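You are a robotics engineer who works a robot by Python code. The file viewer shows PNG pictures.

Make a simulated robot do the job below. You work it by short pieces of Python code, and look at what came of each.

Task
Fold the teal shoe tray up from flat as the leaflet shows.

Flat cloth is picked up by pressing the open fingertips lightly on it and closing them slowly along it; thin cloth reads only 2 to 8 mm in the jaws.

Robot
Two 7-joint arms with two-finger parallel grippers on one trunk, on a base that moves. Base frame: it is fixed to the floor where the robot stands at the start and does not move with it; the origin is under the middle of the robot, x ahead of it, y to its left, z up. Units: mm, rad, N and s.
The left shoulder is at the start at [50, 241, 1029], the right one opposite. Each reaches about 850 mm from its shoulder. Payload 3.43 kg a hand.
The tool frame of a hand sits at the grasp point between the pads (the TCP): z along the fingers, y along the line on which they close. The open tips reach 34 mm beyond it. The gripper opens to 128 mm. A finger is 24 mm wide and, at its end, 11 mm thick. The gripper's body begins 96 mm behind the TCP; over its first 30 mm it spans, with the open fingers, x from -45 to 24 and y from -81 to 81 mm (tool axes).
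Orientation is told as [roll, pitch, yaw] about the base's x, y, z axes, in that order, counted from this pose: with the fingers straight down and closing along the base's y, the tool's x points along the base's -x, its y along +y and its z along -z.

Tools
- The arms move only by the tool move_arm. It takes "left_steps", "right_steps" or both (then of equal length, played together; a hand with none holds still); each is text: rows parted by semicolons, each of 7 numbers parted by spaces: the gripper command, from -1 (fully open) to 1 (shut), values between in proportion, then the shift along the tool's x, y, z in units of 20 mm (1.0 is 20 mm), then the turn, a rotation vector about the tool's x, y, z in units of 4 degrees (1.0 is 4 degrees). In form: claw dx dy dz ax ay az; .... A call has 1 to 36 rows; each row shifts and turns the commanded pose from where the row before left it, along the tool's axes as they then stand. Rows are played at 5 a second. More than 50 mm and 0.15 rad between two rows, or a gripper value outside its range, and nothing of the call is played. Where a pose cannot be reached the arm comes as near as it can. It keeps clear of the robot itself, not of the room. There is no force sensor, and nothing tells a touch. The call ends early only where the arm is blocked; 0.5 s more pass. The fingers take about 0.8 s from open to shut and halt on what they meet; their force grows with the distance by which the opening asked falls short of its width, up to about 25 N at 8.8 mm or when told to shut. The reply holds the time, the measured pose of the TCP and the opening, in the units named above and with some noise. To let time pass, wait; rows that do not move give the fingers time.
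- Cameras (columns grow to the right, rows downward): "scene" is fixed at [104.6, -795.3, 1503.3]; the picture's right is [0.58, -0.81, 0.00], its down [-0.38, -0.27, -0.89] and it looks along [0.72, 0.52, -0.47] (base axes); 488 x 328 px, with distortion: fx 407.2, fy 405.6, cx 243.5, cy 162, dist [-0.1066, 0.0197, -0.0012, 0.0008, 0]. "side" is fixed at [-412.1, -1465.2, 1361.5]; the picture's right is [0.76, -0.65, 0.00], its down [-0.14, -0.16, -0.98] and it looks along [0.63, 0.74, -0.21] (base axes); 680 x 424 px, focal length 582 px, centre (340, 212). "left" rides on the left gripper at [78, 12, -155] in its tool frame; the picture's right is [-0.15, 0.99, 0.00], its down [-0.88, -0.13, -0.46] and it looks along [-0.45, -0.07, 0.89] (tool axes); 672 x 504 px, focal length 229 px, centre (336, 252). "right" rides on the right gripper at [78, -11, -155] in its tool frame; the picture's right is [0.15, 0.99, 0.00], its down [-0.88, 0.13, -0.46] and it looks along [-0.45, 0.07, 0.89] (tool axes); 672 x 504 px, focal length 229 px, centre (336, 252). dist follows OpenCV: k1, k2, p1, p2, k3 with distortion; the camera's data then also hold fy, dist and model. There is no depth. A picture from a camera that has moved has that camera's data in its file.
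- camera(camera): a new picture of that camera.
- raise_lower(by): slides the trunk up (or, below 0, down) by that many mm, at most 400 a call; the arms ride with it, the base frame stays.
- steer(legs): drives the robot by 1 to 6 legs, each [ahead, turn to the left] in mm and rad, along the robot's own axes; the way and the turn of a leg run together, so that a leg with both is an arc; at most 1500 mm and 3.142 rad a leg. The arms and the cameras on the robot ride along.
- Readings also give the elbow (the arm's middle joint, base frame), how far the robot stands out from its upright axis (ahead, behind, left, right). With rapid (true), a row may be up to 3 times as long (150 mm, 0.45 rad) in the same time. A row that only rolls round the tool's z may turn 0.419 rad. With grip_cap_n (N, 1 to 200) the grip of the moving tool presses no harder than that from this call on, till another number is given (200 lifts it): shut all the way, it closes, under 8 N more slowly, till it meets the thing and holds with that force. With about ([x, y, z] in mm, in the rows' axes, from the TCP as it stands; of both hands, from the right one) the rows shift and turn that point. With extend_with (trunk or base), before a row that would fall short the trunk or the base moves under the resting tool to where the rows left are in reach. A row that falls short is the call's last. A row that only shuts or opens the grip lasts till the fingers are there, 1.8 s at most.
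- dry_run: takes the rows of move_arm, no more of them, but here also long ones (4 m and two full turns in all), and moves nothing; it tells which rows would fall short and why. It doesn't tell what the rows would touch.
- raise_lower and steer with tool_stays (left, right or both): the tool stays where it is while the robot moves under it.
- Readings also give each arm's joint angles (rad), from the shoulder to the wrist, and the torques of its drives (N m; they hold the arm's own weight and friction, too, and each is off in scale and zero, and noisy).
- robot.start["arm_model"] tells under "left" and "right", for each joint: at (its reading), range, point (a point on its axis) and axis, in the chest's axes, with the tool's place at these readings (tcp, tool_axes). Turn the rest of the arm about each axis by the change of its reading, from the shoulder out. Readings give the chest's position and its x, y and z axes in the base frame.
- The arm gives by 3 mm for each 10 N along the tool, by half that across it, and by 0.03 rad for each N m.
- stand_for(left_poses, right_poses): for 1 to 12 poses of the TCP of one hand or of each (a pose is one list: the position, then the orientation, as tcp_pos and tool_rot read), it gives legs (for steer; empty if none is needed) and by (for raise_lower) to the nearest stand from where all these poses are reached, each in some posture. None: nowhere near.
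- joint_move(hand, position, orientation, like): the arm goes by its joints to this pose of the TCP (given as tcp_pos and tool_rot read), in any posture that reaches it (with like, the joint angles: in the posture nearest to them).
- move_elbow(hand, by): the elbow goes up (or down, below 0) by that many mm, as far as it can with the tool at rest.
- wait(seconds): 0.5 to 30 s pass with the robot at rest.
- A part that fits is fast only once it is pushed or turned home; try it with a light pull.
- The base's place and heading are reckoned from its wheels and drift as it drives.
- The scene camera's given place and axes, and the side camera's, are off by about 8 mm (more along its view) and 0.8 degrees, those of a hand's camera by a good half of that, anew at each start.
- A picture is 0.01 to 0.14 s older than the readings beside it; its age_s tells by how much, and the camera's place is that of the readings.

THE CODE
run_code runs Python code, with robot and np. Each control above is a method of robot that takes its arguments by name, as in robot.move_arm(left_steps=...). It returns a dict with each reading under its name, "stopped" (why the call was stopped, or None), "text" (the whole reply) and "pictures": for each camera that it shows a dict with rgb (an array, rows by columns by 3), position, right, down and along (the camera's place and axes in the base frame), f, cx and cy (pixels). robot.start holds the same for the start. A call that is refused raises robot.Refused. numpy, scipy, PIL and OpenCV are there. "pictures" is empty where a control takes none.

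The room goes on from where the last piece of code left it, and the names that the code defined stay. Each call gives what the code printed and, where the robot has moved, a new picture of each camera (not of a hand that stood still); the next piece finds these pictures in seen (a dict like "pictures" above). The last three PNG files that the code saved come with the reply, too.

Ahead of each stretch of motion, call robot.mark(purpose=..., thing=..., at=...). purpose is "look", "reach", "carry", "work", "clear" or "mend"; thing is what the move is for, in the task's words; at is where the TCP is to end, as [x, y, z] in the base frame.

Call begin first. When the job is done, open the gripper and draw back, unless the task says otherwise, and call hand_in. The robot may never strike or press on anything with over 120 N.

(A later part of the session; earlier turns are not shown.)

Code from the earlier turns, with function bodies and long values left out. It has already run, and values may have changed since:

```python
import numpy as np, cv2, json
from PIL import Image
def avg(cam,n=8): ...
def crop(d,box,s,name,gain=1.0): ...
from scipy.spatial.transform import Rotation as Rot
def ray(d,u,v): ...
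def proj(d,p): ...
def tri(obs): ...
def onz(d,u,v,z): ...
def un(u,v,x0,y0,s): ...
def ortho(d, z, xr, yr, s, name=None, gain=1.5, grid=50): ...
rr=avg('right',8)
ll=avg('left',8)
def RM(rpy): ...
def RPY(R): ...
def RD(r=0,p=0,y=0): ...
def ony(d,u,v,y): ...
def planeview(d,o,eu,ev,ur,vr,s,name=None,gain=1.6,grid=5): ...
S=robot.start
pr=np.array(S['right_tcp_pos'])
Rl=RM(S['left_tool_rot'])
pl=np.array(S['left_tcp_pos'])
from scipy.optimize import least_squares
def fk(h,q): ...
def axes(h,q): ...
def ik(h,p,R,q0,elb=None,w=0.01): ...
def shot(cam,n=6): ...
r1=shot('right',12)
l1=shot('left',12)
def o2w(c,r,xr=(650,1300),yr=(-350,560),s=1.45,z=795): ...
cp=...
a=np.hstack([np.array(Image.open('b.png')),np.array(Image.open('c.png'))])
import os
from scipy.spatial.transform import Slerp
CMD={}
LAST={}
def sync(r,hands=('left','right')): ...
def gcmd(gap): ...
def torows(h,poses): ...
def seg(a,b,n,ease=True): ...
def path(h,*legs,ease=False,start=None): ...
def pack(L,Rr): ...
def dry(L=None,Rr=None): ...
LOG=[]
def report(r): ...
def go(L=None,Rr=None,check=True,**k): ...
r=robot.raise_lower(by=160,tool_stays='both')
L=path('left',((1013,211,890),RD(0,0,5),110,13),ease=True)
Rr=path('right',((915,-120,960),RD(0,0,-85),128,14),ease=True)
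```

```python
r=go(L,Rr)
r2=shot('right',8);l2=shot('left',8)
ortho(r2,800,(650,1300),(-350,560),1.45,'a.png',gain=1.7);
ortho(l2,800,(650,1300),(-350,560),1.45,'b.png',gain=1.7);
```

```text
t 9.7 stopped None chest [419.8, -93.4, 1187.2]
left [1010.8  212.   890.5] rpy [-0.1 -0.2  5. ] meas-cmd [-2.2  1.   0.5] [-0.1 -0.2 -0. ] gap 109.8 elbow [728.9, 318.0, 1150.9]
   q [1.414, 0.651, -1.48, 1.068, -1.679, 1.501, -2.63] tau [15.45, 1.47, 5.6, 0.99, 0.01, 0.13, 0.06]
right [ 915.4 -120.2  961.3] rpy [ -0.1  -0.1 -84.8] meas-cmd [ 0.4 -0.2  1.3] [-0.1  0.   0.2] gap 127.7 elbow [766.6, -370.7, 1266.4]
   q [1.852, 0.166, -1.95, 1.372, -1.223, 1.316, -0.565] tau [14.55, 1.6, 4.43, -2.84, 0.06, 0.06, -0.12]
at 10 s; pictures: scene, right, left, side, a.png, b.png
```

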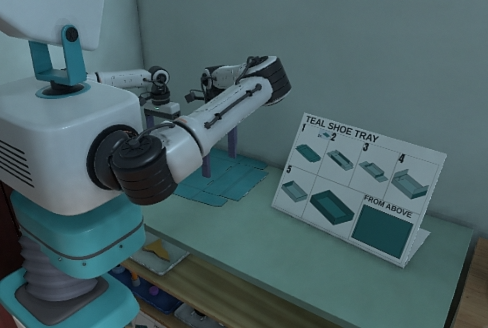

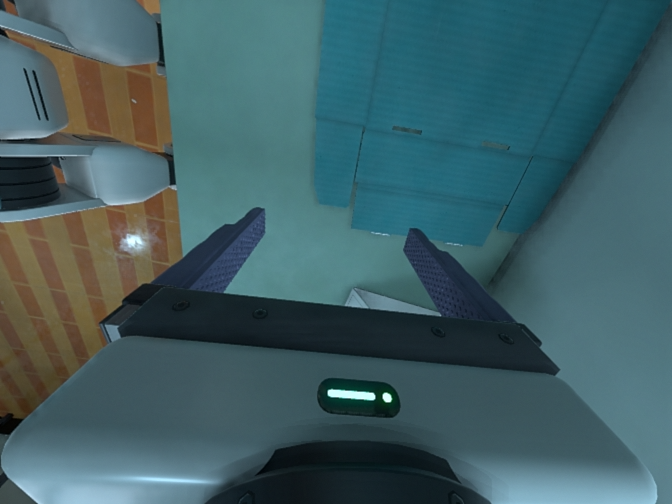

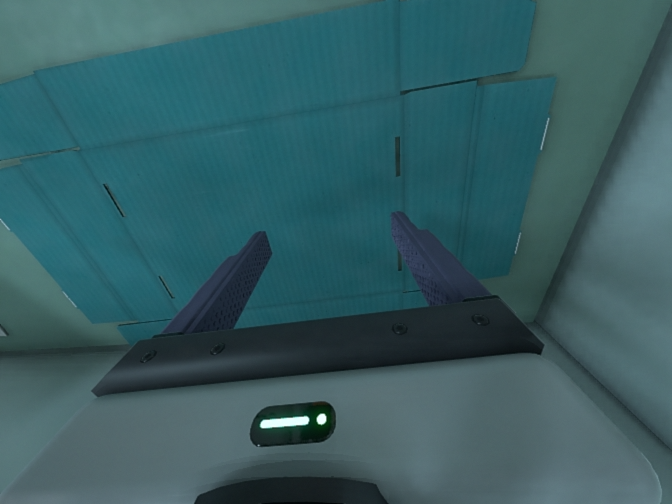

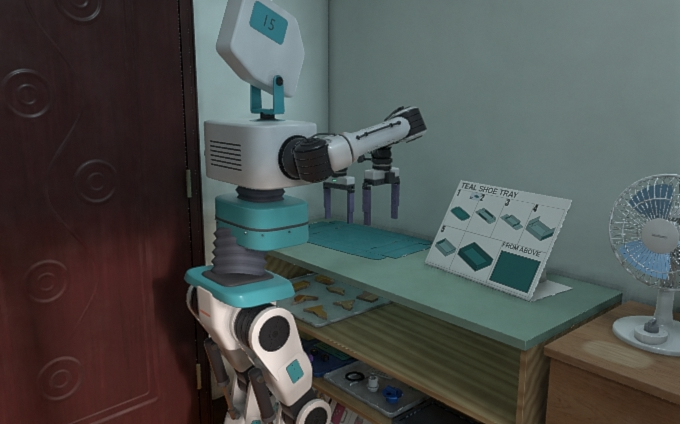

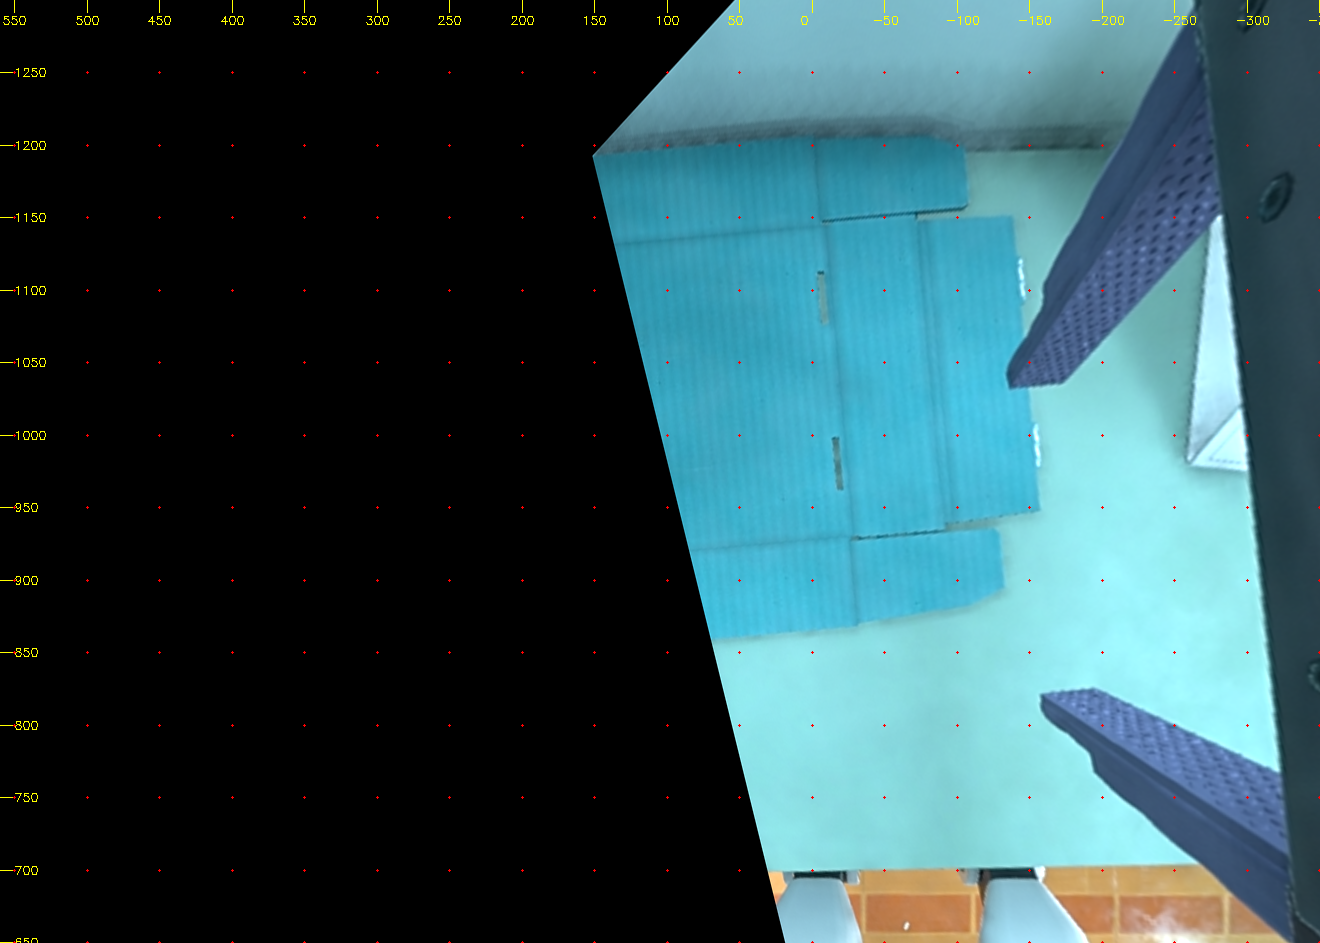

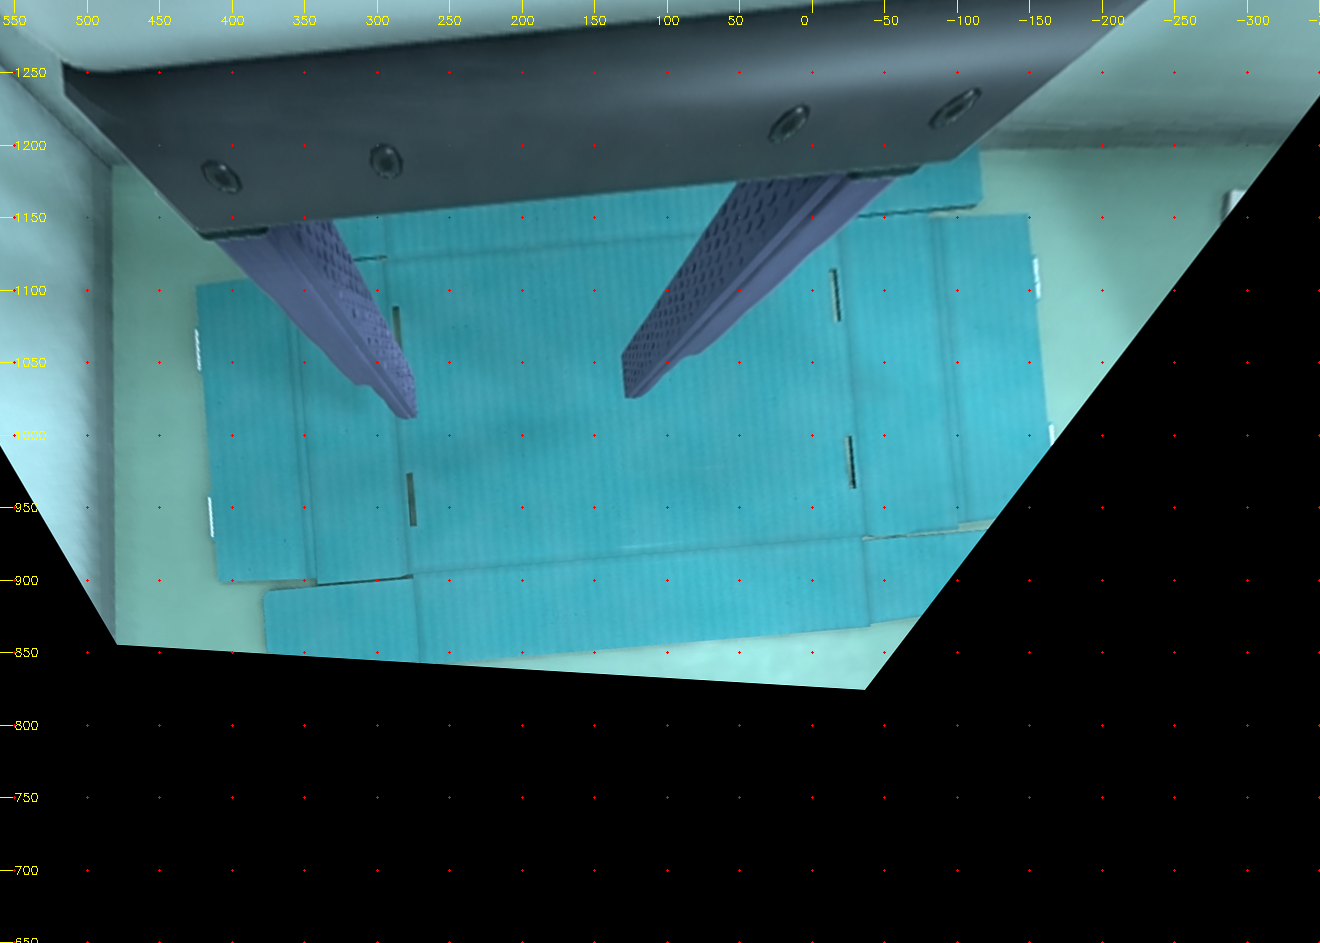

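```python
def patch(d,c,half=14,s=3):
    im=planeview(d,c,(0,-1,0),(-1,0,0),(-half,half),(-half,half),s,gain=1,grid=0).astype(np.float32)
    return im
def feat(im):
    g=im[...,0]/(im[...,1]+im[...,2]+1)*2; l=np.log(im.sum(2)+10)
    f=np.dstack([g*1.0,l-cv2.GaussianBlur(l,(0,0),12)])
    return cv2.GaussianBlur(f.astype(np.float32),(0,0),2)
def match(dref,cref,d,c,half=13,rng=7,s=3):
    T=feat(patch(dref,cref,half,s));I=feat(patch(d,c,half+rng,s))
    M=cv2.matchTemplate(I,T,cv2.TM_CCOEFF_NORMED);_,mx,_,(u,v)=cv2.minMaxLoc(M)
    du=dv=0
    if 0<u<M.shape[1]-1 and 0<v<M.shape[0]-1:
        du=.5*(M[v,u-1]-M[v,u+1])/(M[v,u-1]-2*M[v,u]+M[v,u+1]);dv=.5*(M[v-1,u]-M[v+1,u])/(M[v-1,u]-2*M[v,u]+M[v+1,u])
    p=np.array(c)+np.array([-((v+dv)/s-rng),-((u+du)/s-rng),0])
    return p,mx
V={'r1':(r1,795),'l1':(l1,795),'r2':(r2,800),'l2':(l2,800)}
F={'slotRN':{'l2':(851,462),'r2':(838,463),'l1':(851,463)},
'slotRF':{'l2':(835,295),'r2':(823,297),'r1':(822,293)},
'slotLN':{'l2':(412,500),'r1':(399,503)},
'innRN':{'r2':(1040,511),'r1':(1042,511),'l1':(1055,515)},
'innRF':{'r2':(1013,215),'r1':(1017,211),'l2':(1029,213)},
'innLN':{'l2':(219,582),'r1':(209,587),'l1':(216,583)},
'innLF':{'l2':(196,285),'r1':(180,289)},
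'earRN':{'r2':(999,530),'r1':(1001,532),'l1':(1013,533)},
'earRN2':{'r2':(1004,588),'r1':(1006,589),'l1':(1018,594)},
'earLN':{'l2':(263,592),'r1':(252,597),'l1':(260,593)},
'earRF':{'r2':(967,207),'l2':(982,205)},
'wallRN':{'r2':(858,625),'l2':(870,626),'r1':(858,629),'l1':(870,631)},
'cornRN':{'r2':(852,538),'l2':(864,537),'l1':(864,541)},
'cornLN':{'l2':(412,576),'r1':(399,581)},
'cornRF':{'r2':(824,222),'r1':(825,218)},
'notchRN':{'r2':(946,527),'l2':(959,526),'r1':(946,529),'l1':(957,531)},
'notchLN':{'l2':(316,582),'r1':(305,586)},
'leaf':{'r2':(1187,463),'r1':(1192,464),'l1':(1205,468)}}
OBS=[]
for k,o in F.items():
    vs=list(o);ref=vs[0];cref=o2w(*o[ref],z=V[ref][1]);OBS.append((k,ref,proj(V[ref][0],cref)[0]))
    for v in vs[1:]:
        c=o2w(*o[v],z=V[v][1]);p,mx=match(V[ref][0],cref,V[v][0],c,half=22 if 'slot' in k else 13,rng=4)
        print(k,v,(p-c).round(1),round(mx,2))
        OBS.append((k,v,proj(V[v][0],p if mx>.7 and k!='leaf' else c)[0]))
MOUNT={}
def nominal(h):
    sg=1 if h=='left' else -1
    d,R=(ll,Rl) if h=='left' else (rr,Rr0)
    A=R.T@np.stack([d['right'],d['down'],d['along']],1)
    return A
Rr0=RM(S['right_tool_rot'])
print(nominal('left'),nominal('right'))
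```

```text
slotRN r2 [-0.3  0.6  0. ] 0.58
slotRN l1 [-2.1 -3.3  0. ] 0.33
slotRF r2 [ 0.  -1.7  0. ] 0.43
slotRF r1 [ 0. -4.  0.] 0.41
slotLN r1 [0.5 0.6 0. ] 0.75
innRN r1 [-0.3 -0.3  0. ] 0.99
innRN l1 [-1.  -0.5  0. ] 0.95
innRF r1 [0.1 0.3 0. ] 0.99
innRF l2 [0.1 0.8 0. ] 0.99
innLN r1 [-0.1  0.1  0. ] 0.96
innLN l1 [-0.4 -0.   0. ] 0.94
innLF r1 [ 0.4 -0.9  0. ] 0.98
earRN r1 [ 1.2 -0.   0. ] 0.95
earRN l1 [-1.2 -0.5  0. ] 0.88
earRN2 r1 [-0.7  0.2  0. ] 0.96
earRN2 l1 [ 0.8 -0.1  0. ] 0.96
earLN r1 [ 0. -1.  0.] 0.88
earLN l1 [-0.2 -0.9  0. ] 0.81
earRF l2 [0.4 1.7 0. ] 0.97
wallRN l2 [ 0.2 -0.6  0. ] 0.99
wallRN r1 [ 0.6 -0.5  0. ] 0.96
wallRN l1 [ 0.4 -0.2  0. ] 0.94
cornRN l2 [-0.1 -0.6  0. ] 0.5
cornRN l1 [ 0.6 -1.   0. ] 0.68
cornLN r1 [ 1.3 -1.2  0. ] 0.66
cornRF r1 [-1.3  1.4  0. ] 0.49
notchRN l2 [-2.3  4.   0. ] 0.45
notchRN r1 [1.6 0.7 0. ] 0.72
notchRN l1 [ 0.6 -0.2  0. ] 0.68
notchLN r1 [ 0.1 -1.6  0. ] 0.62
leaf r1 [ 1.3 -0.1  0. ] 0.71
leaf l1 [ 4.  -0.3  0. ] 0.65
[[-0.15 -0.88 -0.45]
 [ 0.99 -0.13 -0.06]
 [-0.   -0.46  0.89]] [[ 0.15 -0.88 -0.45]
 [ 0.99  0.13  0.07]
 [-0.   -0.46  0.89]]
at 10 s; pictures: none, as the robot has not moved
```

```python
NOMP={'left':np.array([78,12,-155.]),'right':np.array([78,-11,-155.])}
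def orth(A): u,s,v=np.linalg.svd(A);return u@v
NOMR={h:orth(nominal(h)) for h in NOMP}
def corr(d,dl):
    A=np.stack([d['right'],d['down'],d['along']],1);e=dict(d)
    e['position']=d['position']+A@dl[:3];B=A@Rot.from_rotvec(np.radians(dl[3:6])).as_matrix()
    e['right'],e['down'],e['along']=B.T;return e
def toolcam(h): return dict(position=NOMP[h],right=NOMR[h][:,0],down=NOMR[h][:,1],along=NOMR[h][:,2],f=229.1,cx=336.,cy=252.)
TIP={'right':[(264.3,208.1),(264.6,232.4),(409.1,227.7),(402.7,249.6)],'left':[(255,231.9),(262.6,254.6),(401,210.8),(401.9,234.8)]}
names=list(F)
def solve(pix0=0):
    def res(x):
        dl={'left':x[:6],'right':x[6:12]};w=x[12];vs=x[13:37].reshape(4,6);X=x[37:].reshape(-1,3);out=[]
        cams={v:corr(corr(V[v][0],dl['left' if v[0]=='l' else 'right']),vs[i]) for i,v in enumerate(V)}
        for k,v,uv in OBS: out+=list((proj(cams[v],X[names.index(k)])[0]+pix0-uv)/0.35)
        for h in dl:
            c=corr(toolcam(h),dl[h])
            out+=list(((proj(c,[(w,-63.9,34),(-w,-63.9,34),(w,63.9,34),(-w,63.9,34)])+pix0-np.array(TIP[h]))/0.5).ravel())
            out+=list(dl[h][:3]/4)+list(dl[h][3:]/0.5)
        out+=list((vs/np.array([.6,.6,.6,.07,.07,.07])).ravel())
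        return np.array(out)
    X0=[o2w(*list(F[k].values())[0],z=800) for k in names]
    s=least_squares(res,np.concatenate([np.zeros(12),[11],np.zeros(24),np.ravel(X0)]),loss='soft_l1')
    return s
for p0 in (0,-0.5):
    s=solve(p0);print(p0,'cost',s.cost,s.x[:13])
for k,X in zip(names,s.x[37:].reshape(-1,3)): print(k,X)
DL={'left':s.x[:6],'right':s.x[6:12]}
crop(l2,(380,0,580,290),4,'a.png',2);crop(r2,(300,100,600,270),4.5,'b.png',2)
```

```text
0 cost 14.969331880499531 [ 5.58 -1.42  1.09 -0.59  0.02  0.2  -1.35  3.96 -0.95  0.17 -0.05  0.53 11.22]
-0.5 cost 14.408231923922333 [ 5.29 -1.59  1.17 -0.51 -0.03  0.2  -1.64  3.9  -0.98  0.27 -0.09  0.52 11.22]
slotRN [982.17 -20.15 800.26]
slotRF [1097.99  -10.74  800.08]
slotLN [957.05 280.94 801.25]
innRN [ 947.74 -160.6   799.33]
innRF [1153.58 -143.74  800.43]
innLN [901.36 413.74 799.81]
innLF [1107.41  431.43  798.57]
earRN [ 934.85 -131.92  799.37]
earRN2 [ 894.32 -134.84  799.54]
earLN [894.4  383.23 800.04]
earRF [1160.43 -111.8   799.49]
wallRN [869.37 -33.2  799.1 ]
cornRN [930.32 -29.4  799.08]
cornLN [904.97 281.09 801.13]
cornRF [1153.2   -11.54  796.57]
notchRN [937.59 -94.32 799.45]
notchLN [901.16 346.89 800.33]
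leaf [ 980.18 -263.24  799.21]
at 10 s; pictures: a.png, b.png
```

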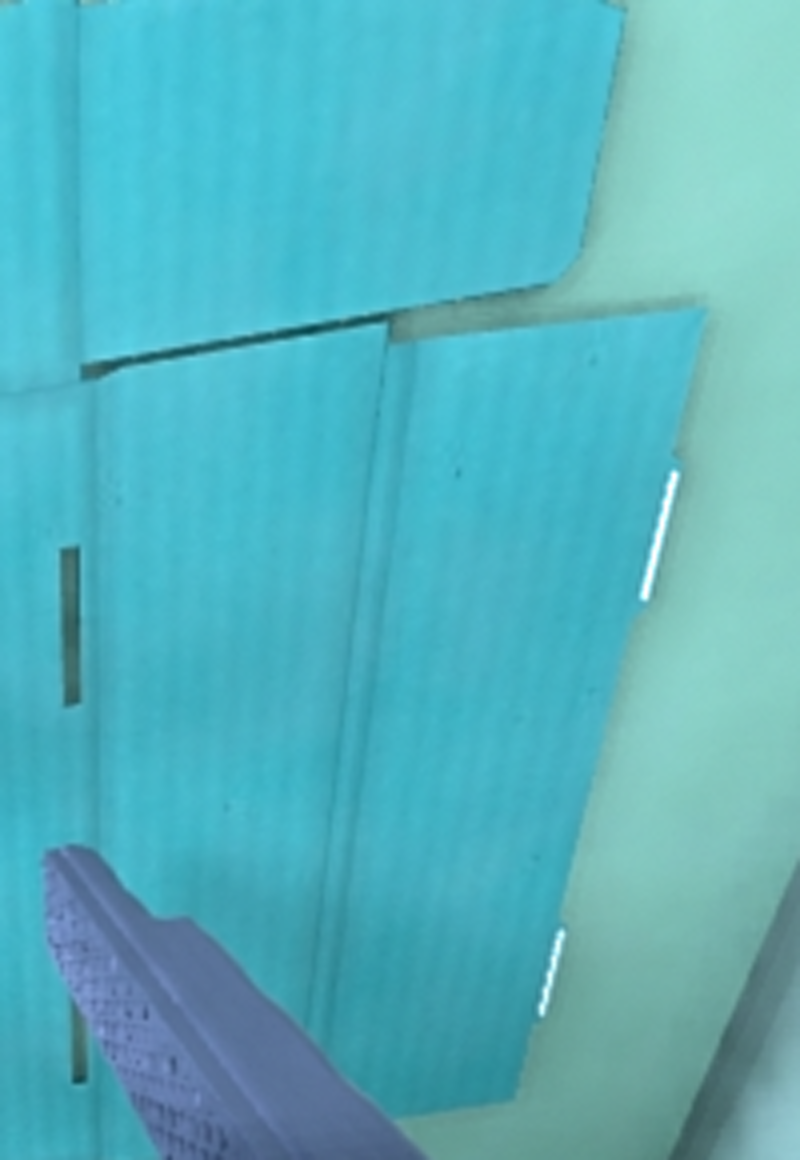

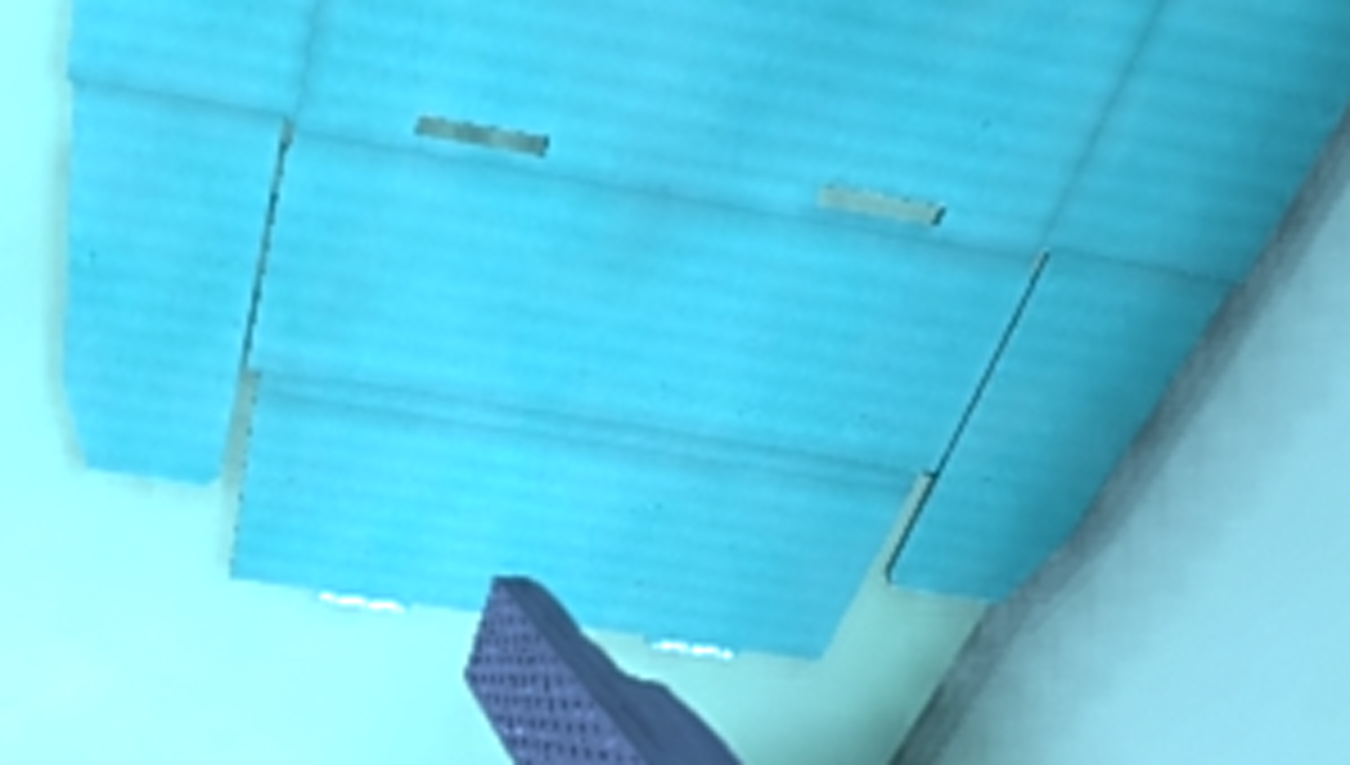

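```python
def cal(d,h):
    e=corr(d,DL[h]);e['cx']=d['cx']-.5;e['cy']=d['cy']-.5;return e
def look(h,n=6): return cal(shot(h,n),h)
robot.mark(purpose='reach',thing='teal shoe tray',at=[1021,215,832])
L=path('left',((1023,214,842),RD(0,0,4.6),110,4),((1023,214,830),None,None,3))
r=go(L)
l3=look('left')
def blankview(d,c,yaw,z,name,ur=(-320,320),vr=(-200,200),s=2,gain=1.7,grid=20):
    a=np.radians(yaw);eu=np.array([np.sin(a),-np.cos(a),0]);ev=np.array([-np.cos(a),-np.sin(a),0])
    return planeview(d,[c[0],c[1],z],eu,ev,ur,vr,s,name,gain,grid)
blankview(l3,(1027.5,135.2),4.6,800,'a.png');
blankview(cal(r2,'right'),(1027.5,135.2),4.6,800,'b.png',ur=(100,320),s=3,grid=10);
```

```text
t 11.4 stopped None chest [417.2, -91.8, 1188.7]
left [1022.3  215.   836.9] rpy [ 0.  -0.2  4.6] meas-cmd [-0.7  1.   6.9] [ 0.  -0.2 -0. ] gap 109.9 elbow [736.4, 298.4, 1126.7]
   q [1.33, 0.574, -1.496, 0.908, -1.696, 1.4, -2.716] tau [10.23, -0.17, 2.84, 0.78, 0.21, -0.3, 0.11]
right [ 915.7 -119.2  961.2] rpy [ -0.1  -0.1 -84.7] meas-cmd [0.7 0.8 1.2] [-0.1  0.   0.3] gap 127.7 elbow [766.6, -370.7, 1266.4]
   q [1.85, 0.166, -1.951, 1.372, -1.223, 1.316, -0.565] tau [13.49, 0.74, 4.48, -2.71, 0.0, 0.04, -0.05]
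at 11 s; pictures: scene, left, side, a.png, b.png
```

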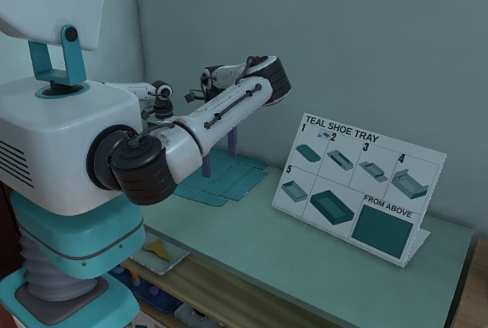

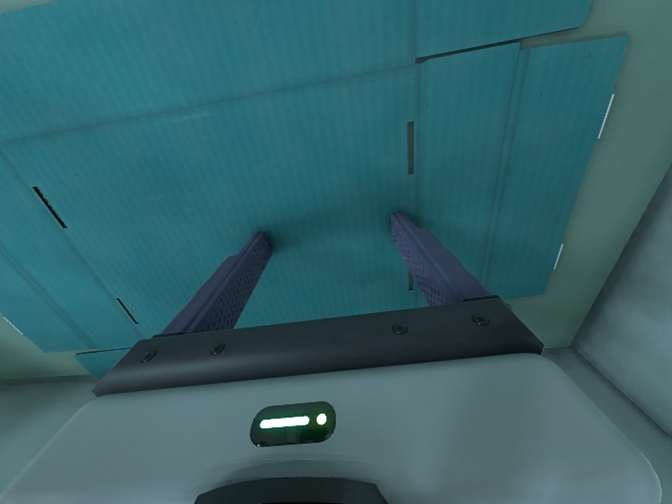

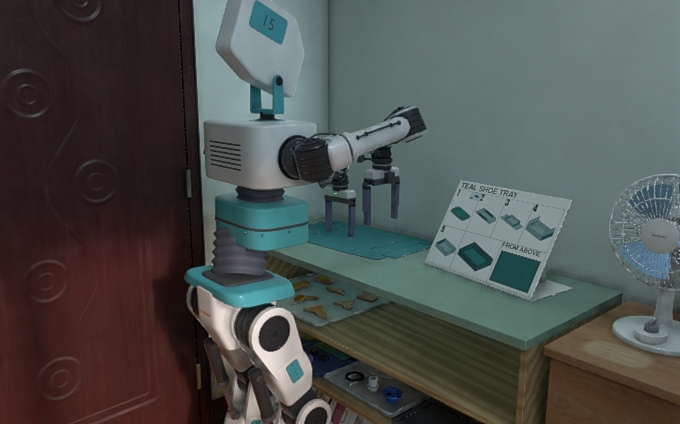

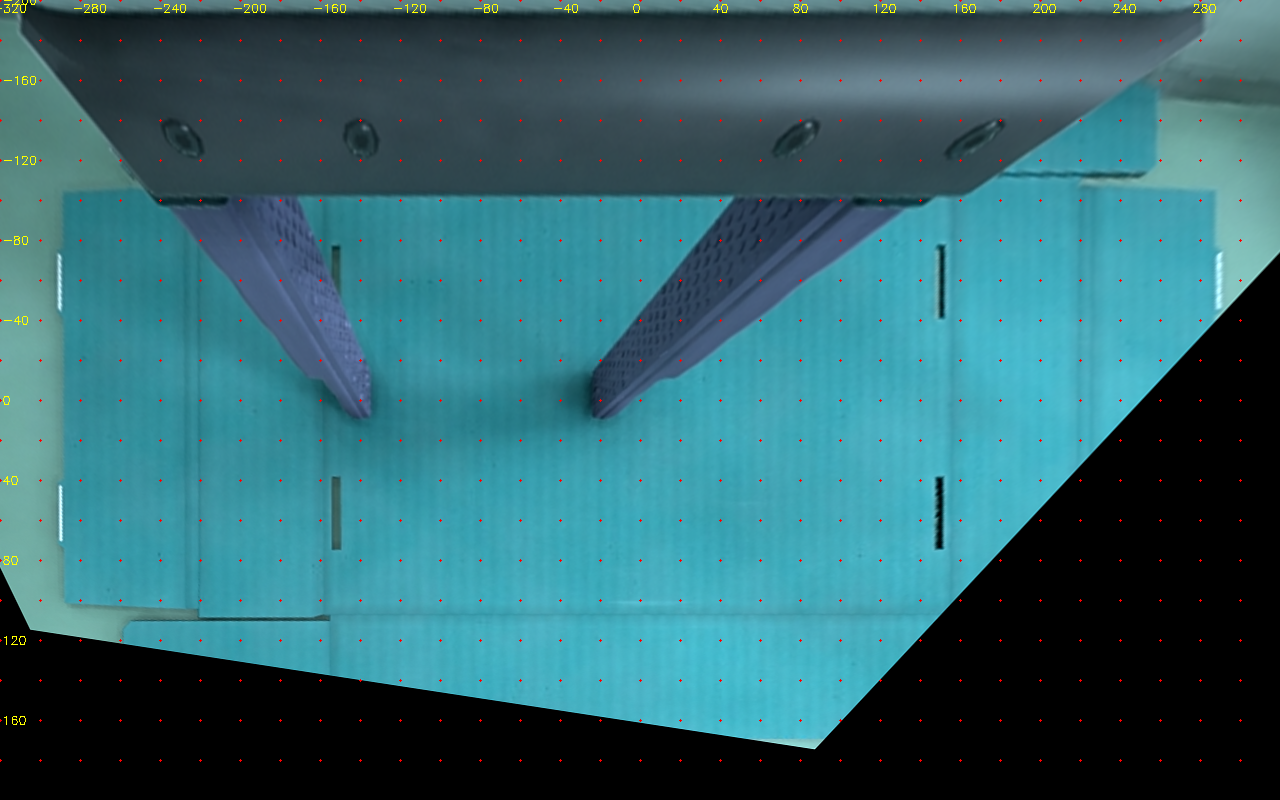

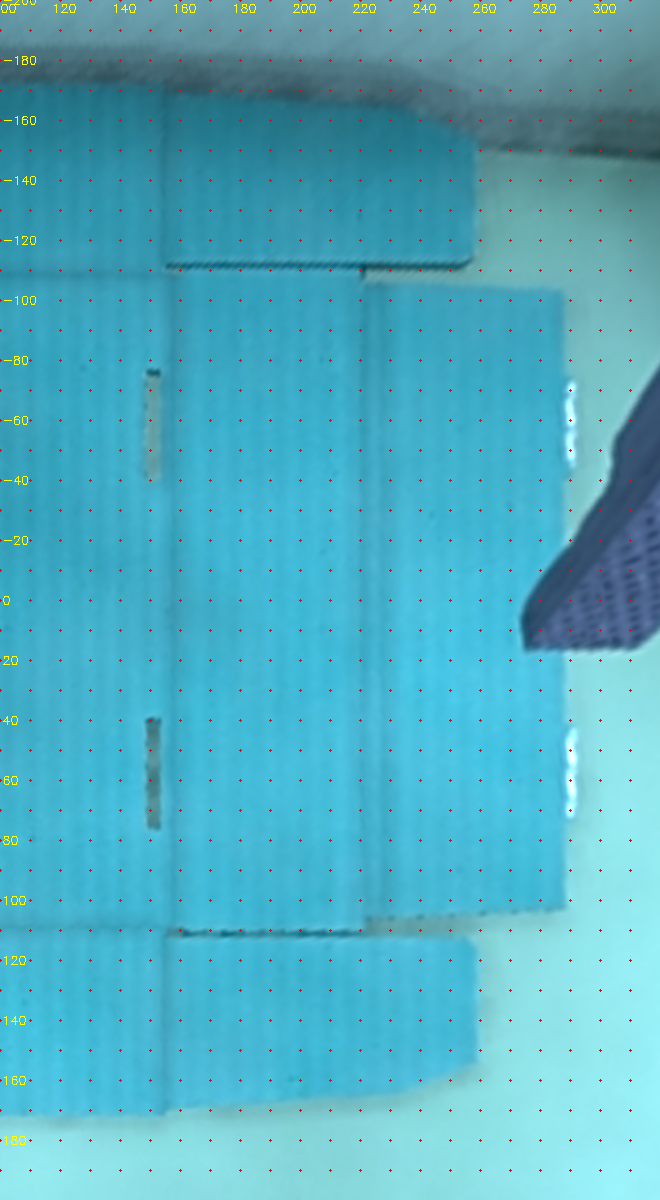

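```python
def RX(a): return Rot.from_euler('x',a,degrees=True).as_matrix()
def RY(a): return Rot.from_euler('y',a,degrees=True).as_matrix()
def RZ(a): return Rot.from_euler('z',a,degrees=True).as_matrix()
robot.mark(purpose='carry',thing='teal shoe tray',at=[826,115,836])
L=path('left',((826.5,114,831.5),RD(0,0,0),110,16),ease=True)
Rr=path('right',((938,-100,880),RY(2)@RD(0,0,-90),128,16),ease=True)
r=go(L,Rr)
l4=look('left');r4=look('right')
blankview(l4,(825,35),0,801,'a.png');blankview(r4,(825,35),0,801,'b.png');
```

```text
t 14.9 stopped None chest [419.6, -91.7, 1189.3]
left [829.4 115.  837.6] rpy [-0.1 -0.2  0.5] meas-cmd [2.9 1.  6.1] [-0.1 -0.2  0.5] gap 109.7 elbow [680.3, 371.9, 1123.2]
   q [1.264, 0.873, -1.585, 1.95, -1.854, 1.412, -2.023] tau [6.89, 1.64, 2.93, 2.47, 0.71, 0.25, 0.02]
right [ 936.9 -100.1  882.8] rpy [ -1.7   0.1 -90.2] meas-cmd [-1.1 -0.1  2.8] [ 0.1 -0.3 -0.2] gap 127.7 elbow [774.4, -331.7, 1213.9]
   q [1.676, 0.037, -2.016, 1.129, -1.248, 1.241, -0.572] tau [14.99, 0.68, 3.72, -2.25, -0.03, 0.03, 0.03]
at 15 s; pictures: scene, right, left, side, a.png, b.png
```

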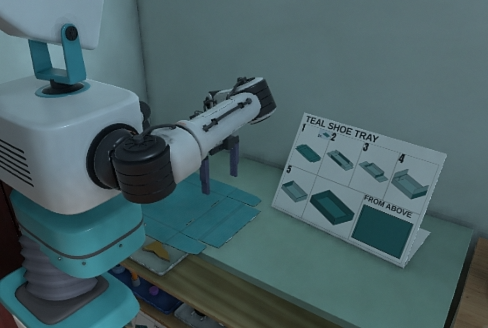

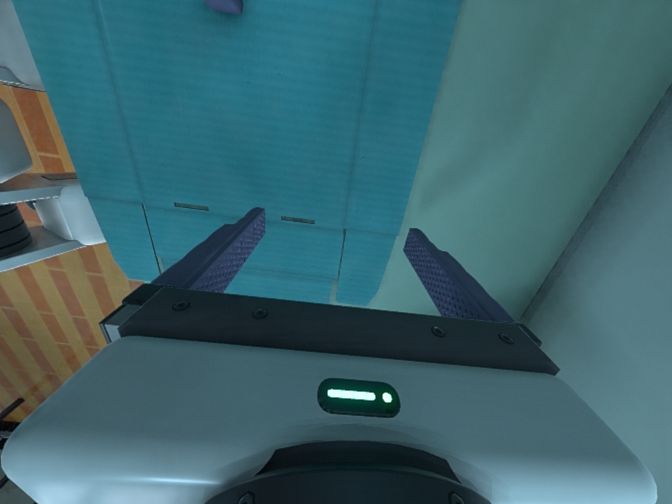

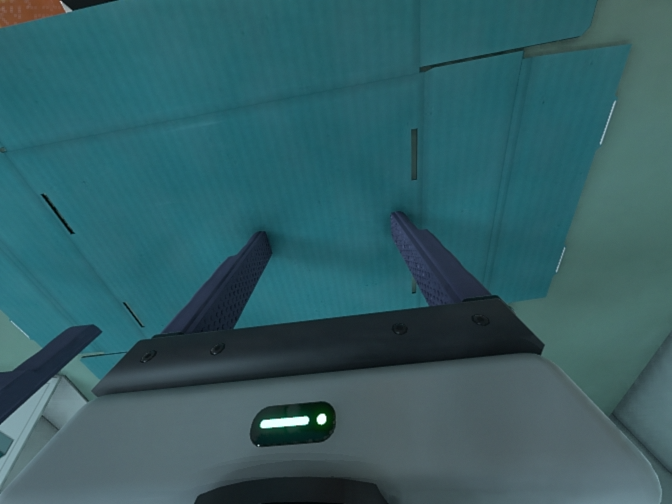

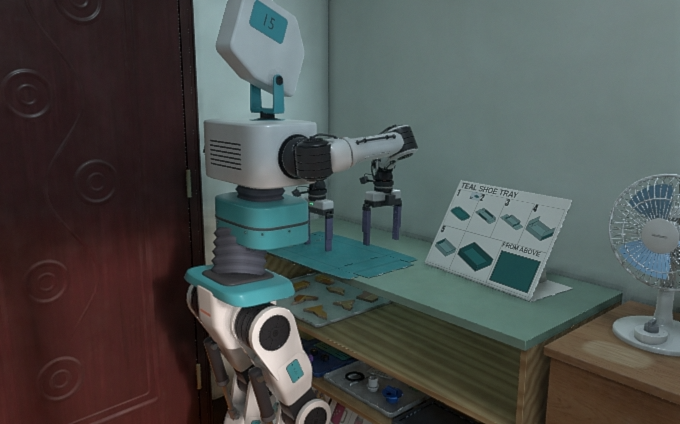

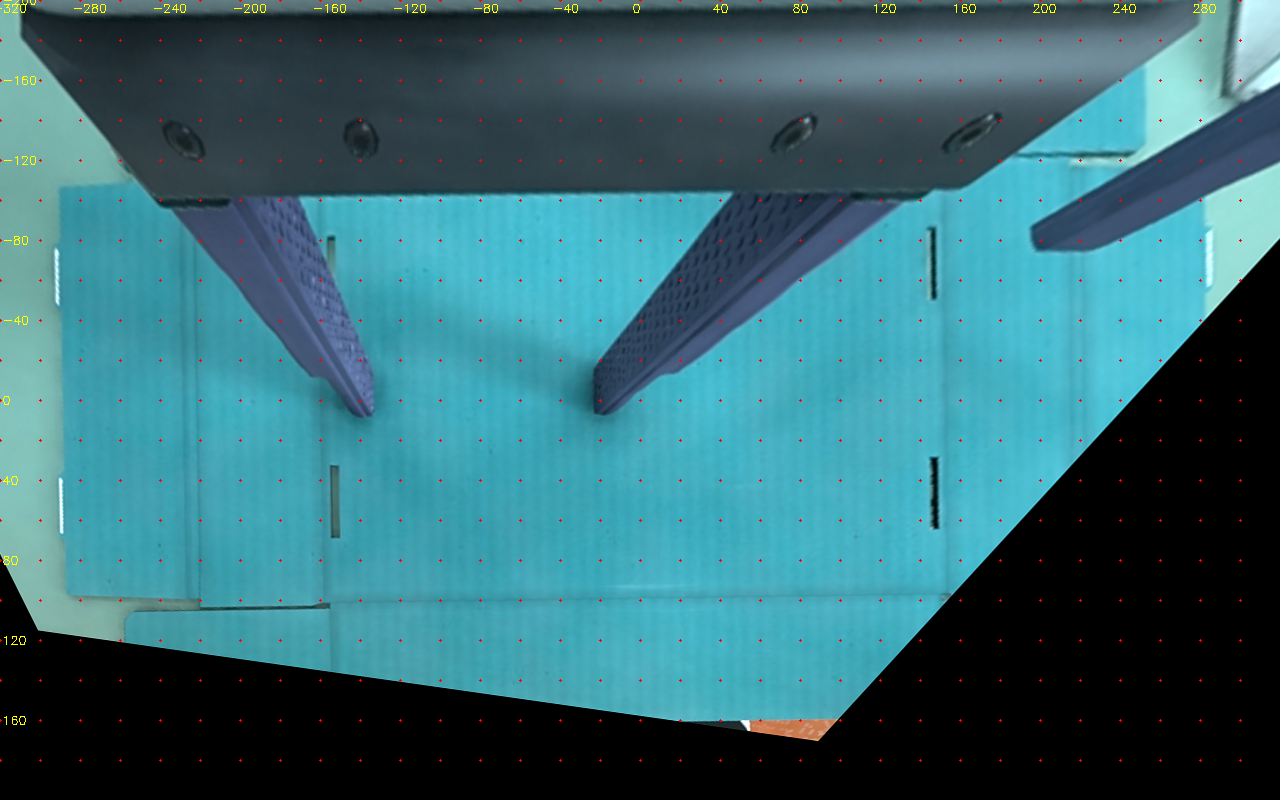

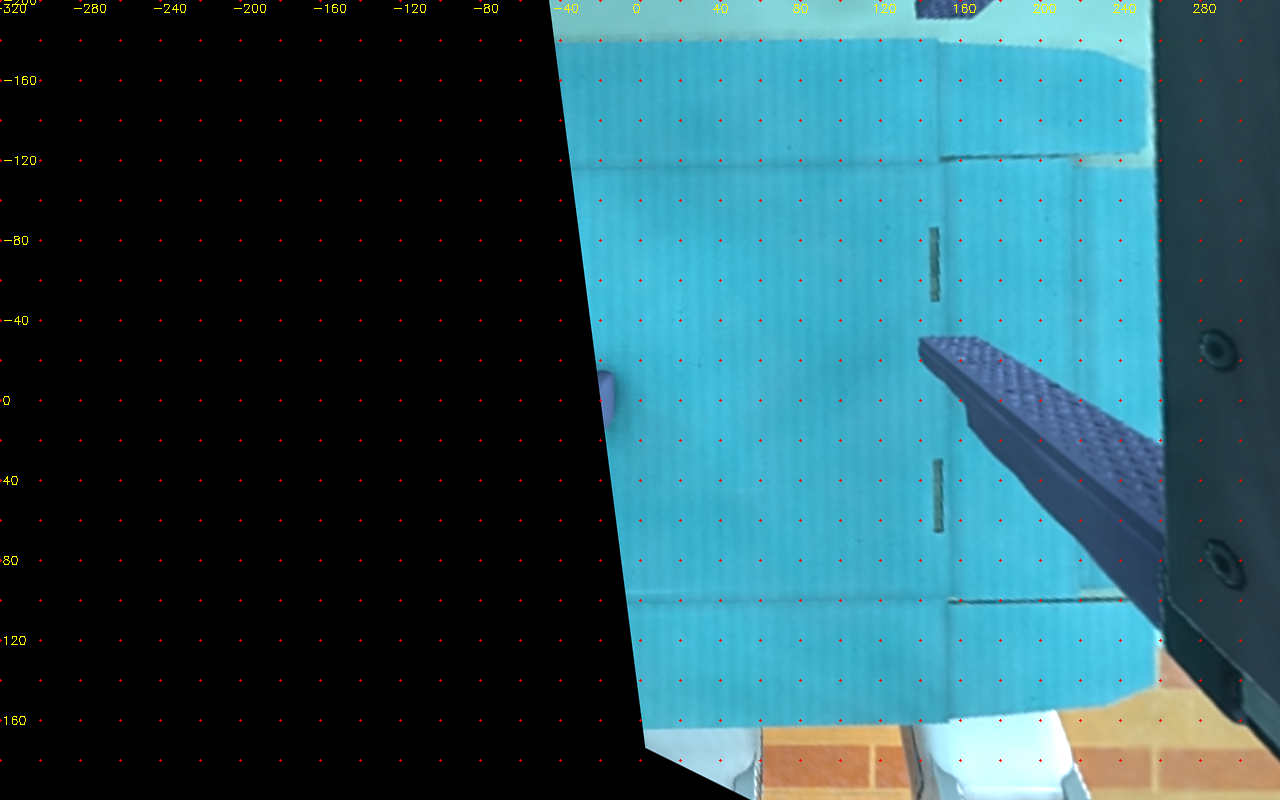

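```python
robot.mark(purpose='reach',thing='far long wall of the teal shoe tray',at=[948,-100,837])
Rr=path('right',((949,-100,843),RY(2)@RD(0,0,-89.2),128,3),((949,-100,833),None,None,3))
r=go(None,Rr)
r5=look('right');l5=look('left')
crop(r5,(340,170,480,290),8,'a.png',1.8)
print(r['right_tcp_pos']+RM(r['right_tool_rot'])@np.array([0,64,34]))
blankview(r5,(825,35),0,801,'b.png',ur=(40,240),vr=(-220,-90),s=5,grid=10);
```

```text
t 16.3 stopped None chest [419.4, -91.8, 1189.3]
left [829.1 115.  837.6] rpy [-0.1 -0.2  0.4] meas-cmd [2.6 1.  6.1] [-0.1 -0.2  0.4] gap 109.7 elbow [680.3, 371.9, 1123.2]
   q [1.264, 0.873, -1.585, 1.948, -1.852, 1.412, -2.025] tau [7.04, 1.31, 2.97, 2.1, 0.74, 0.17, 0.0]
right [ 948.9 -101.2  836.7] rpy [ -1.7  -0.1 -89.2] meas-cmd [-0.1 -1.2  3.7] [-0.1 -0.3  0. ] gap 127.7 elbow [774.5, -313.8, 1179.9]
   q [1.569, -0.014, -2.039, 0.993, -1.279, 1.203, -0.651] tau [13.92, -0.16, 2.83, -1.77, 0.08, -0.34, -0.09]
[1011.88 -100.34  800.86]
at 16 s; pictures: scene, right, side, a.png, b.png
```

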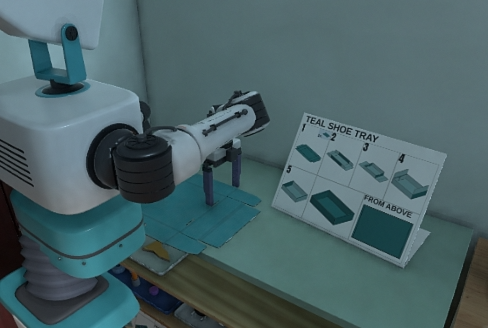

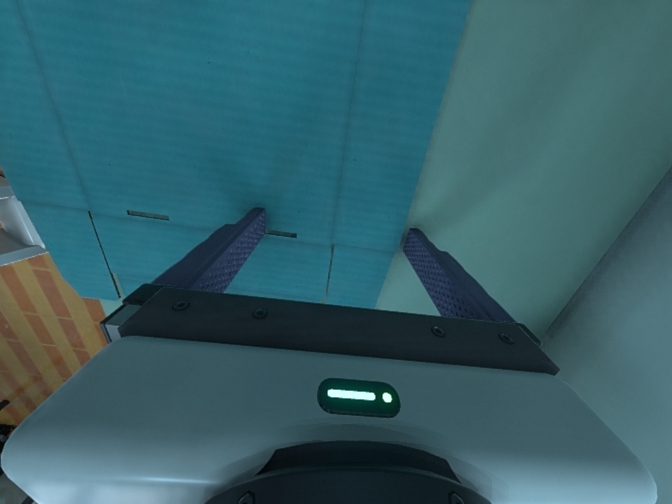

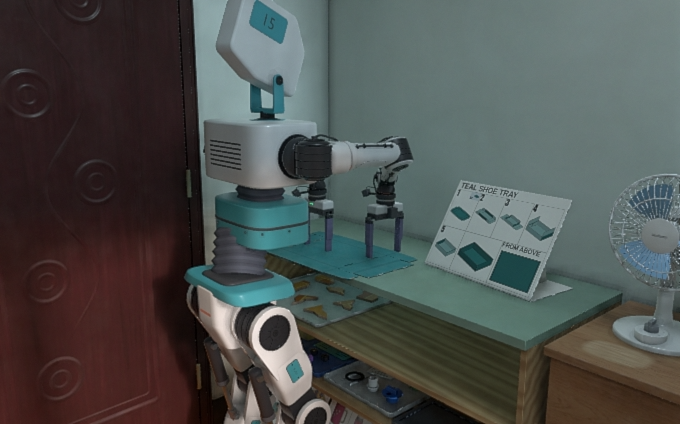

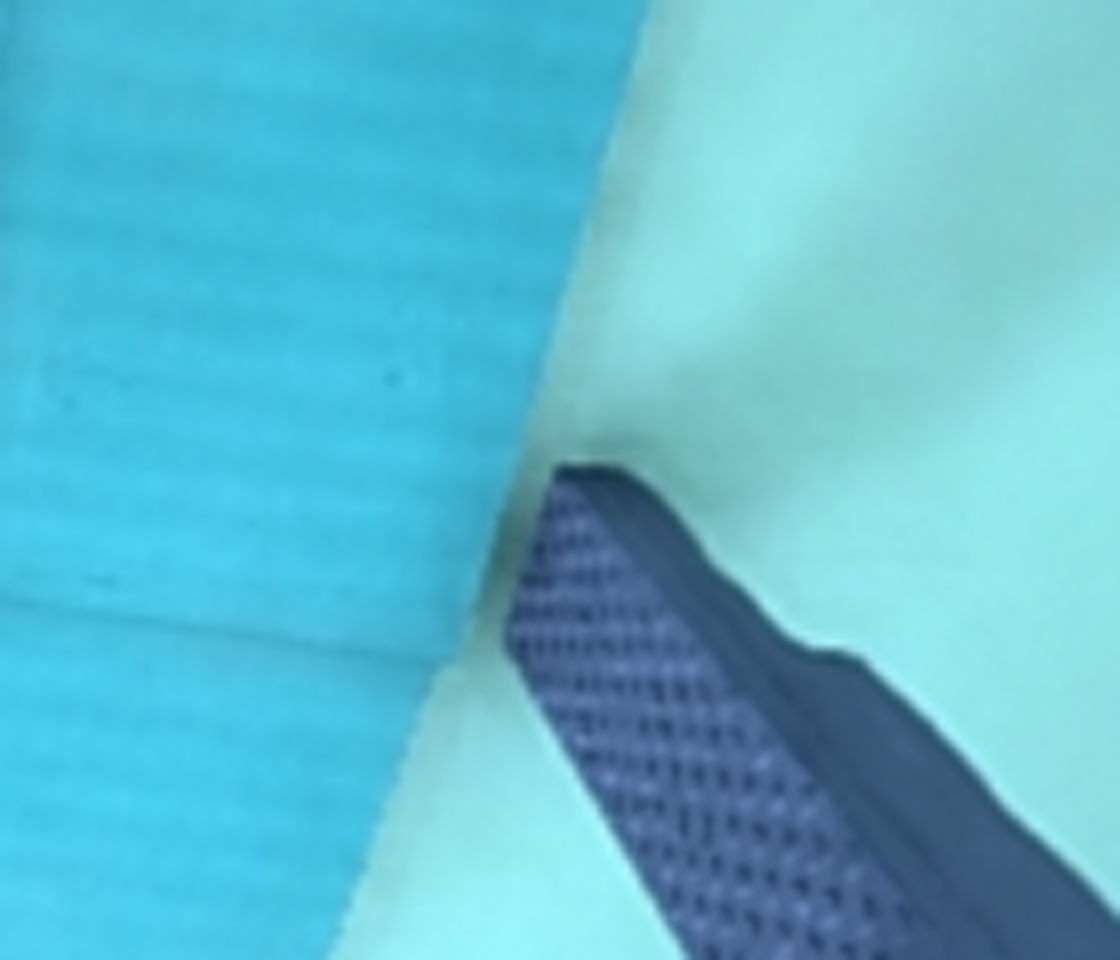

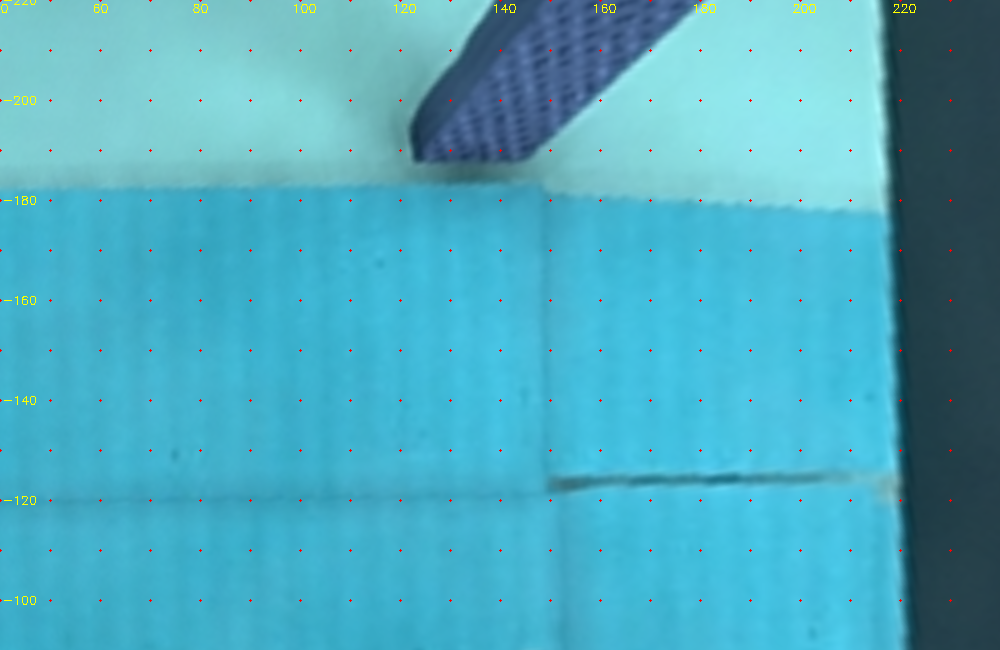

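```python
robot.mark(purpose='work',thing='far long wall of the teal shoe tray',at=[930,-100,873])
p0=CMD['right'][0].copy();Q=CMD['right'][1]
xc=p0[0]-5-62.5;z0=p0[2]+0.5
Rr=[[p0+np.array([-4.5,0,.3]),Q,128],[np.array([xc+62.5-3.5,p0[1],z0]),Q,128],[np.array([xc+62.5-4,p0[1],z0]),Q,128]]
for ph in (4,11,19,27,35):
    a=np.radians(ph);Rr.append([np.array([xc+62.5*np.cos(a)-4.5,p0[1],z0+62.5*np.sin(a)]),Q,128])
r=go(None,Rr)
r6=look('right');l6=look('left')
crop(r6,(300,130,520,310),5,'a.png',1.8)
crop(l6,(0,250,220,430),5,'b.png',1.8)
```

```text
t 18.4 stopped None chest [419.5, -91.7, 1189.3]
left [826.8 113.1 838.4] rpy [ 0.1 -0.2  0.2] meas-cmd [ 0.3 -0.9  6.9] [ 0.1 -0.2  0.2] gap 109.7 elbow [678.8, 370.7, 1125.6]
   q [1.264, 0.874, -1.585, 1.955, -1.852, 1.414, -2.025] tau [8.26, 1.54, 3.66, 1.59, 0.12, -0.16, 0.08]
right [ 928.2 -101.   871.1] rpy [ -1.7   0.1 -89.1] meas-cmd [ 0.  -1.   1.8] [ 0.1 -0.3  0.1] gap 127.9 elbow [776.4, -336.6, 1212.1]
   q [1.66, 0.047, -2.018, 1.169, -1.272, 1.222, -0.553] tau [14.57, -0.19, 4.06, -2.95, 0.19, 0.14, -0.06]
at 18 s; pictures: scene, right, side, a.png, b.png
```

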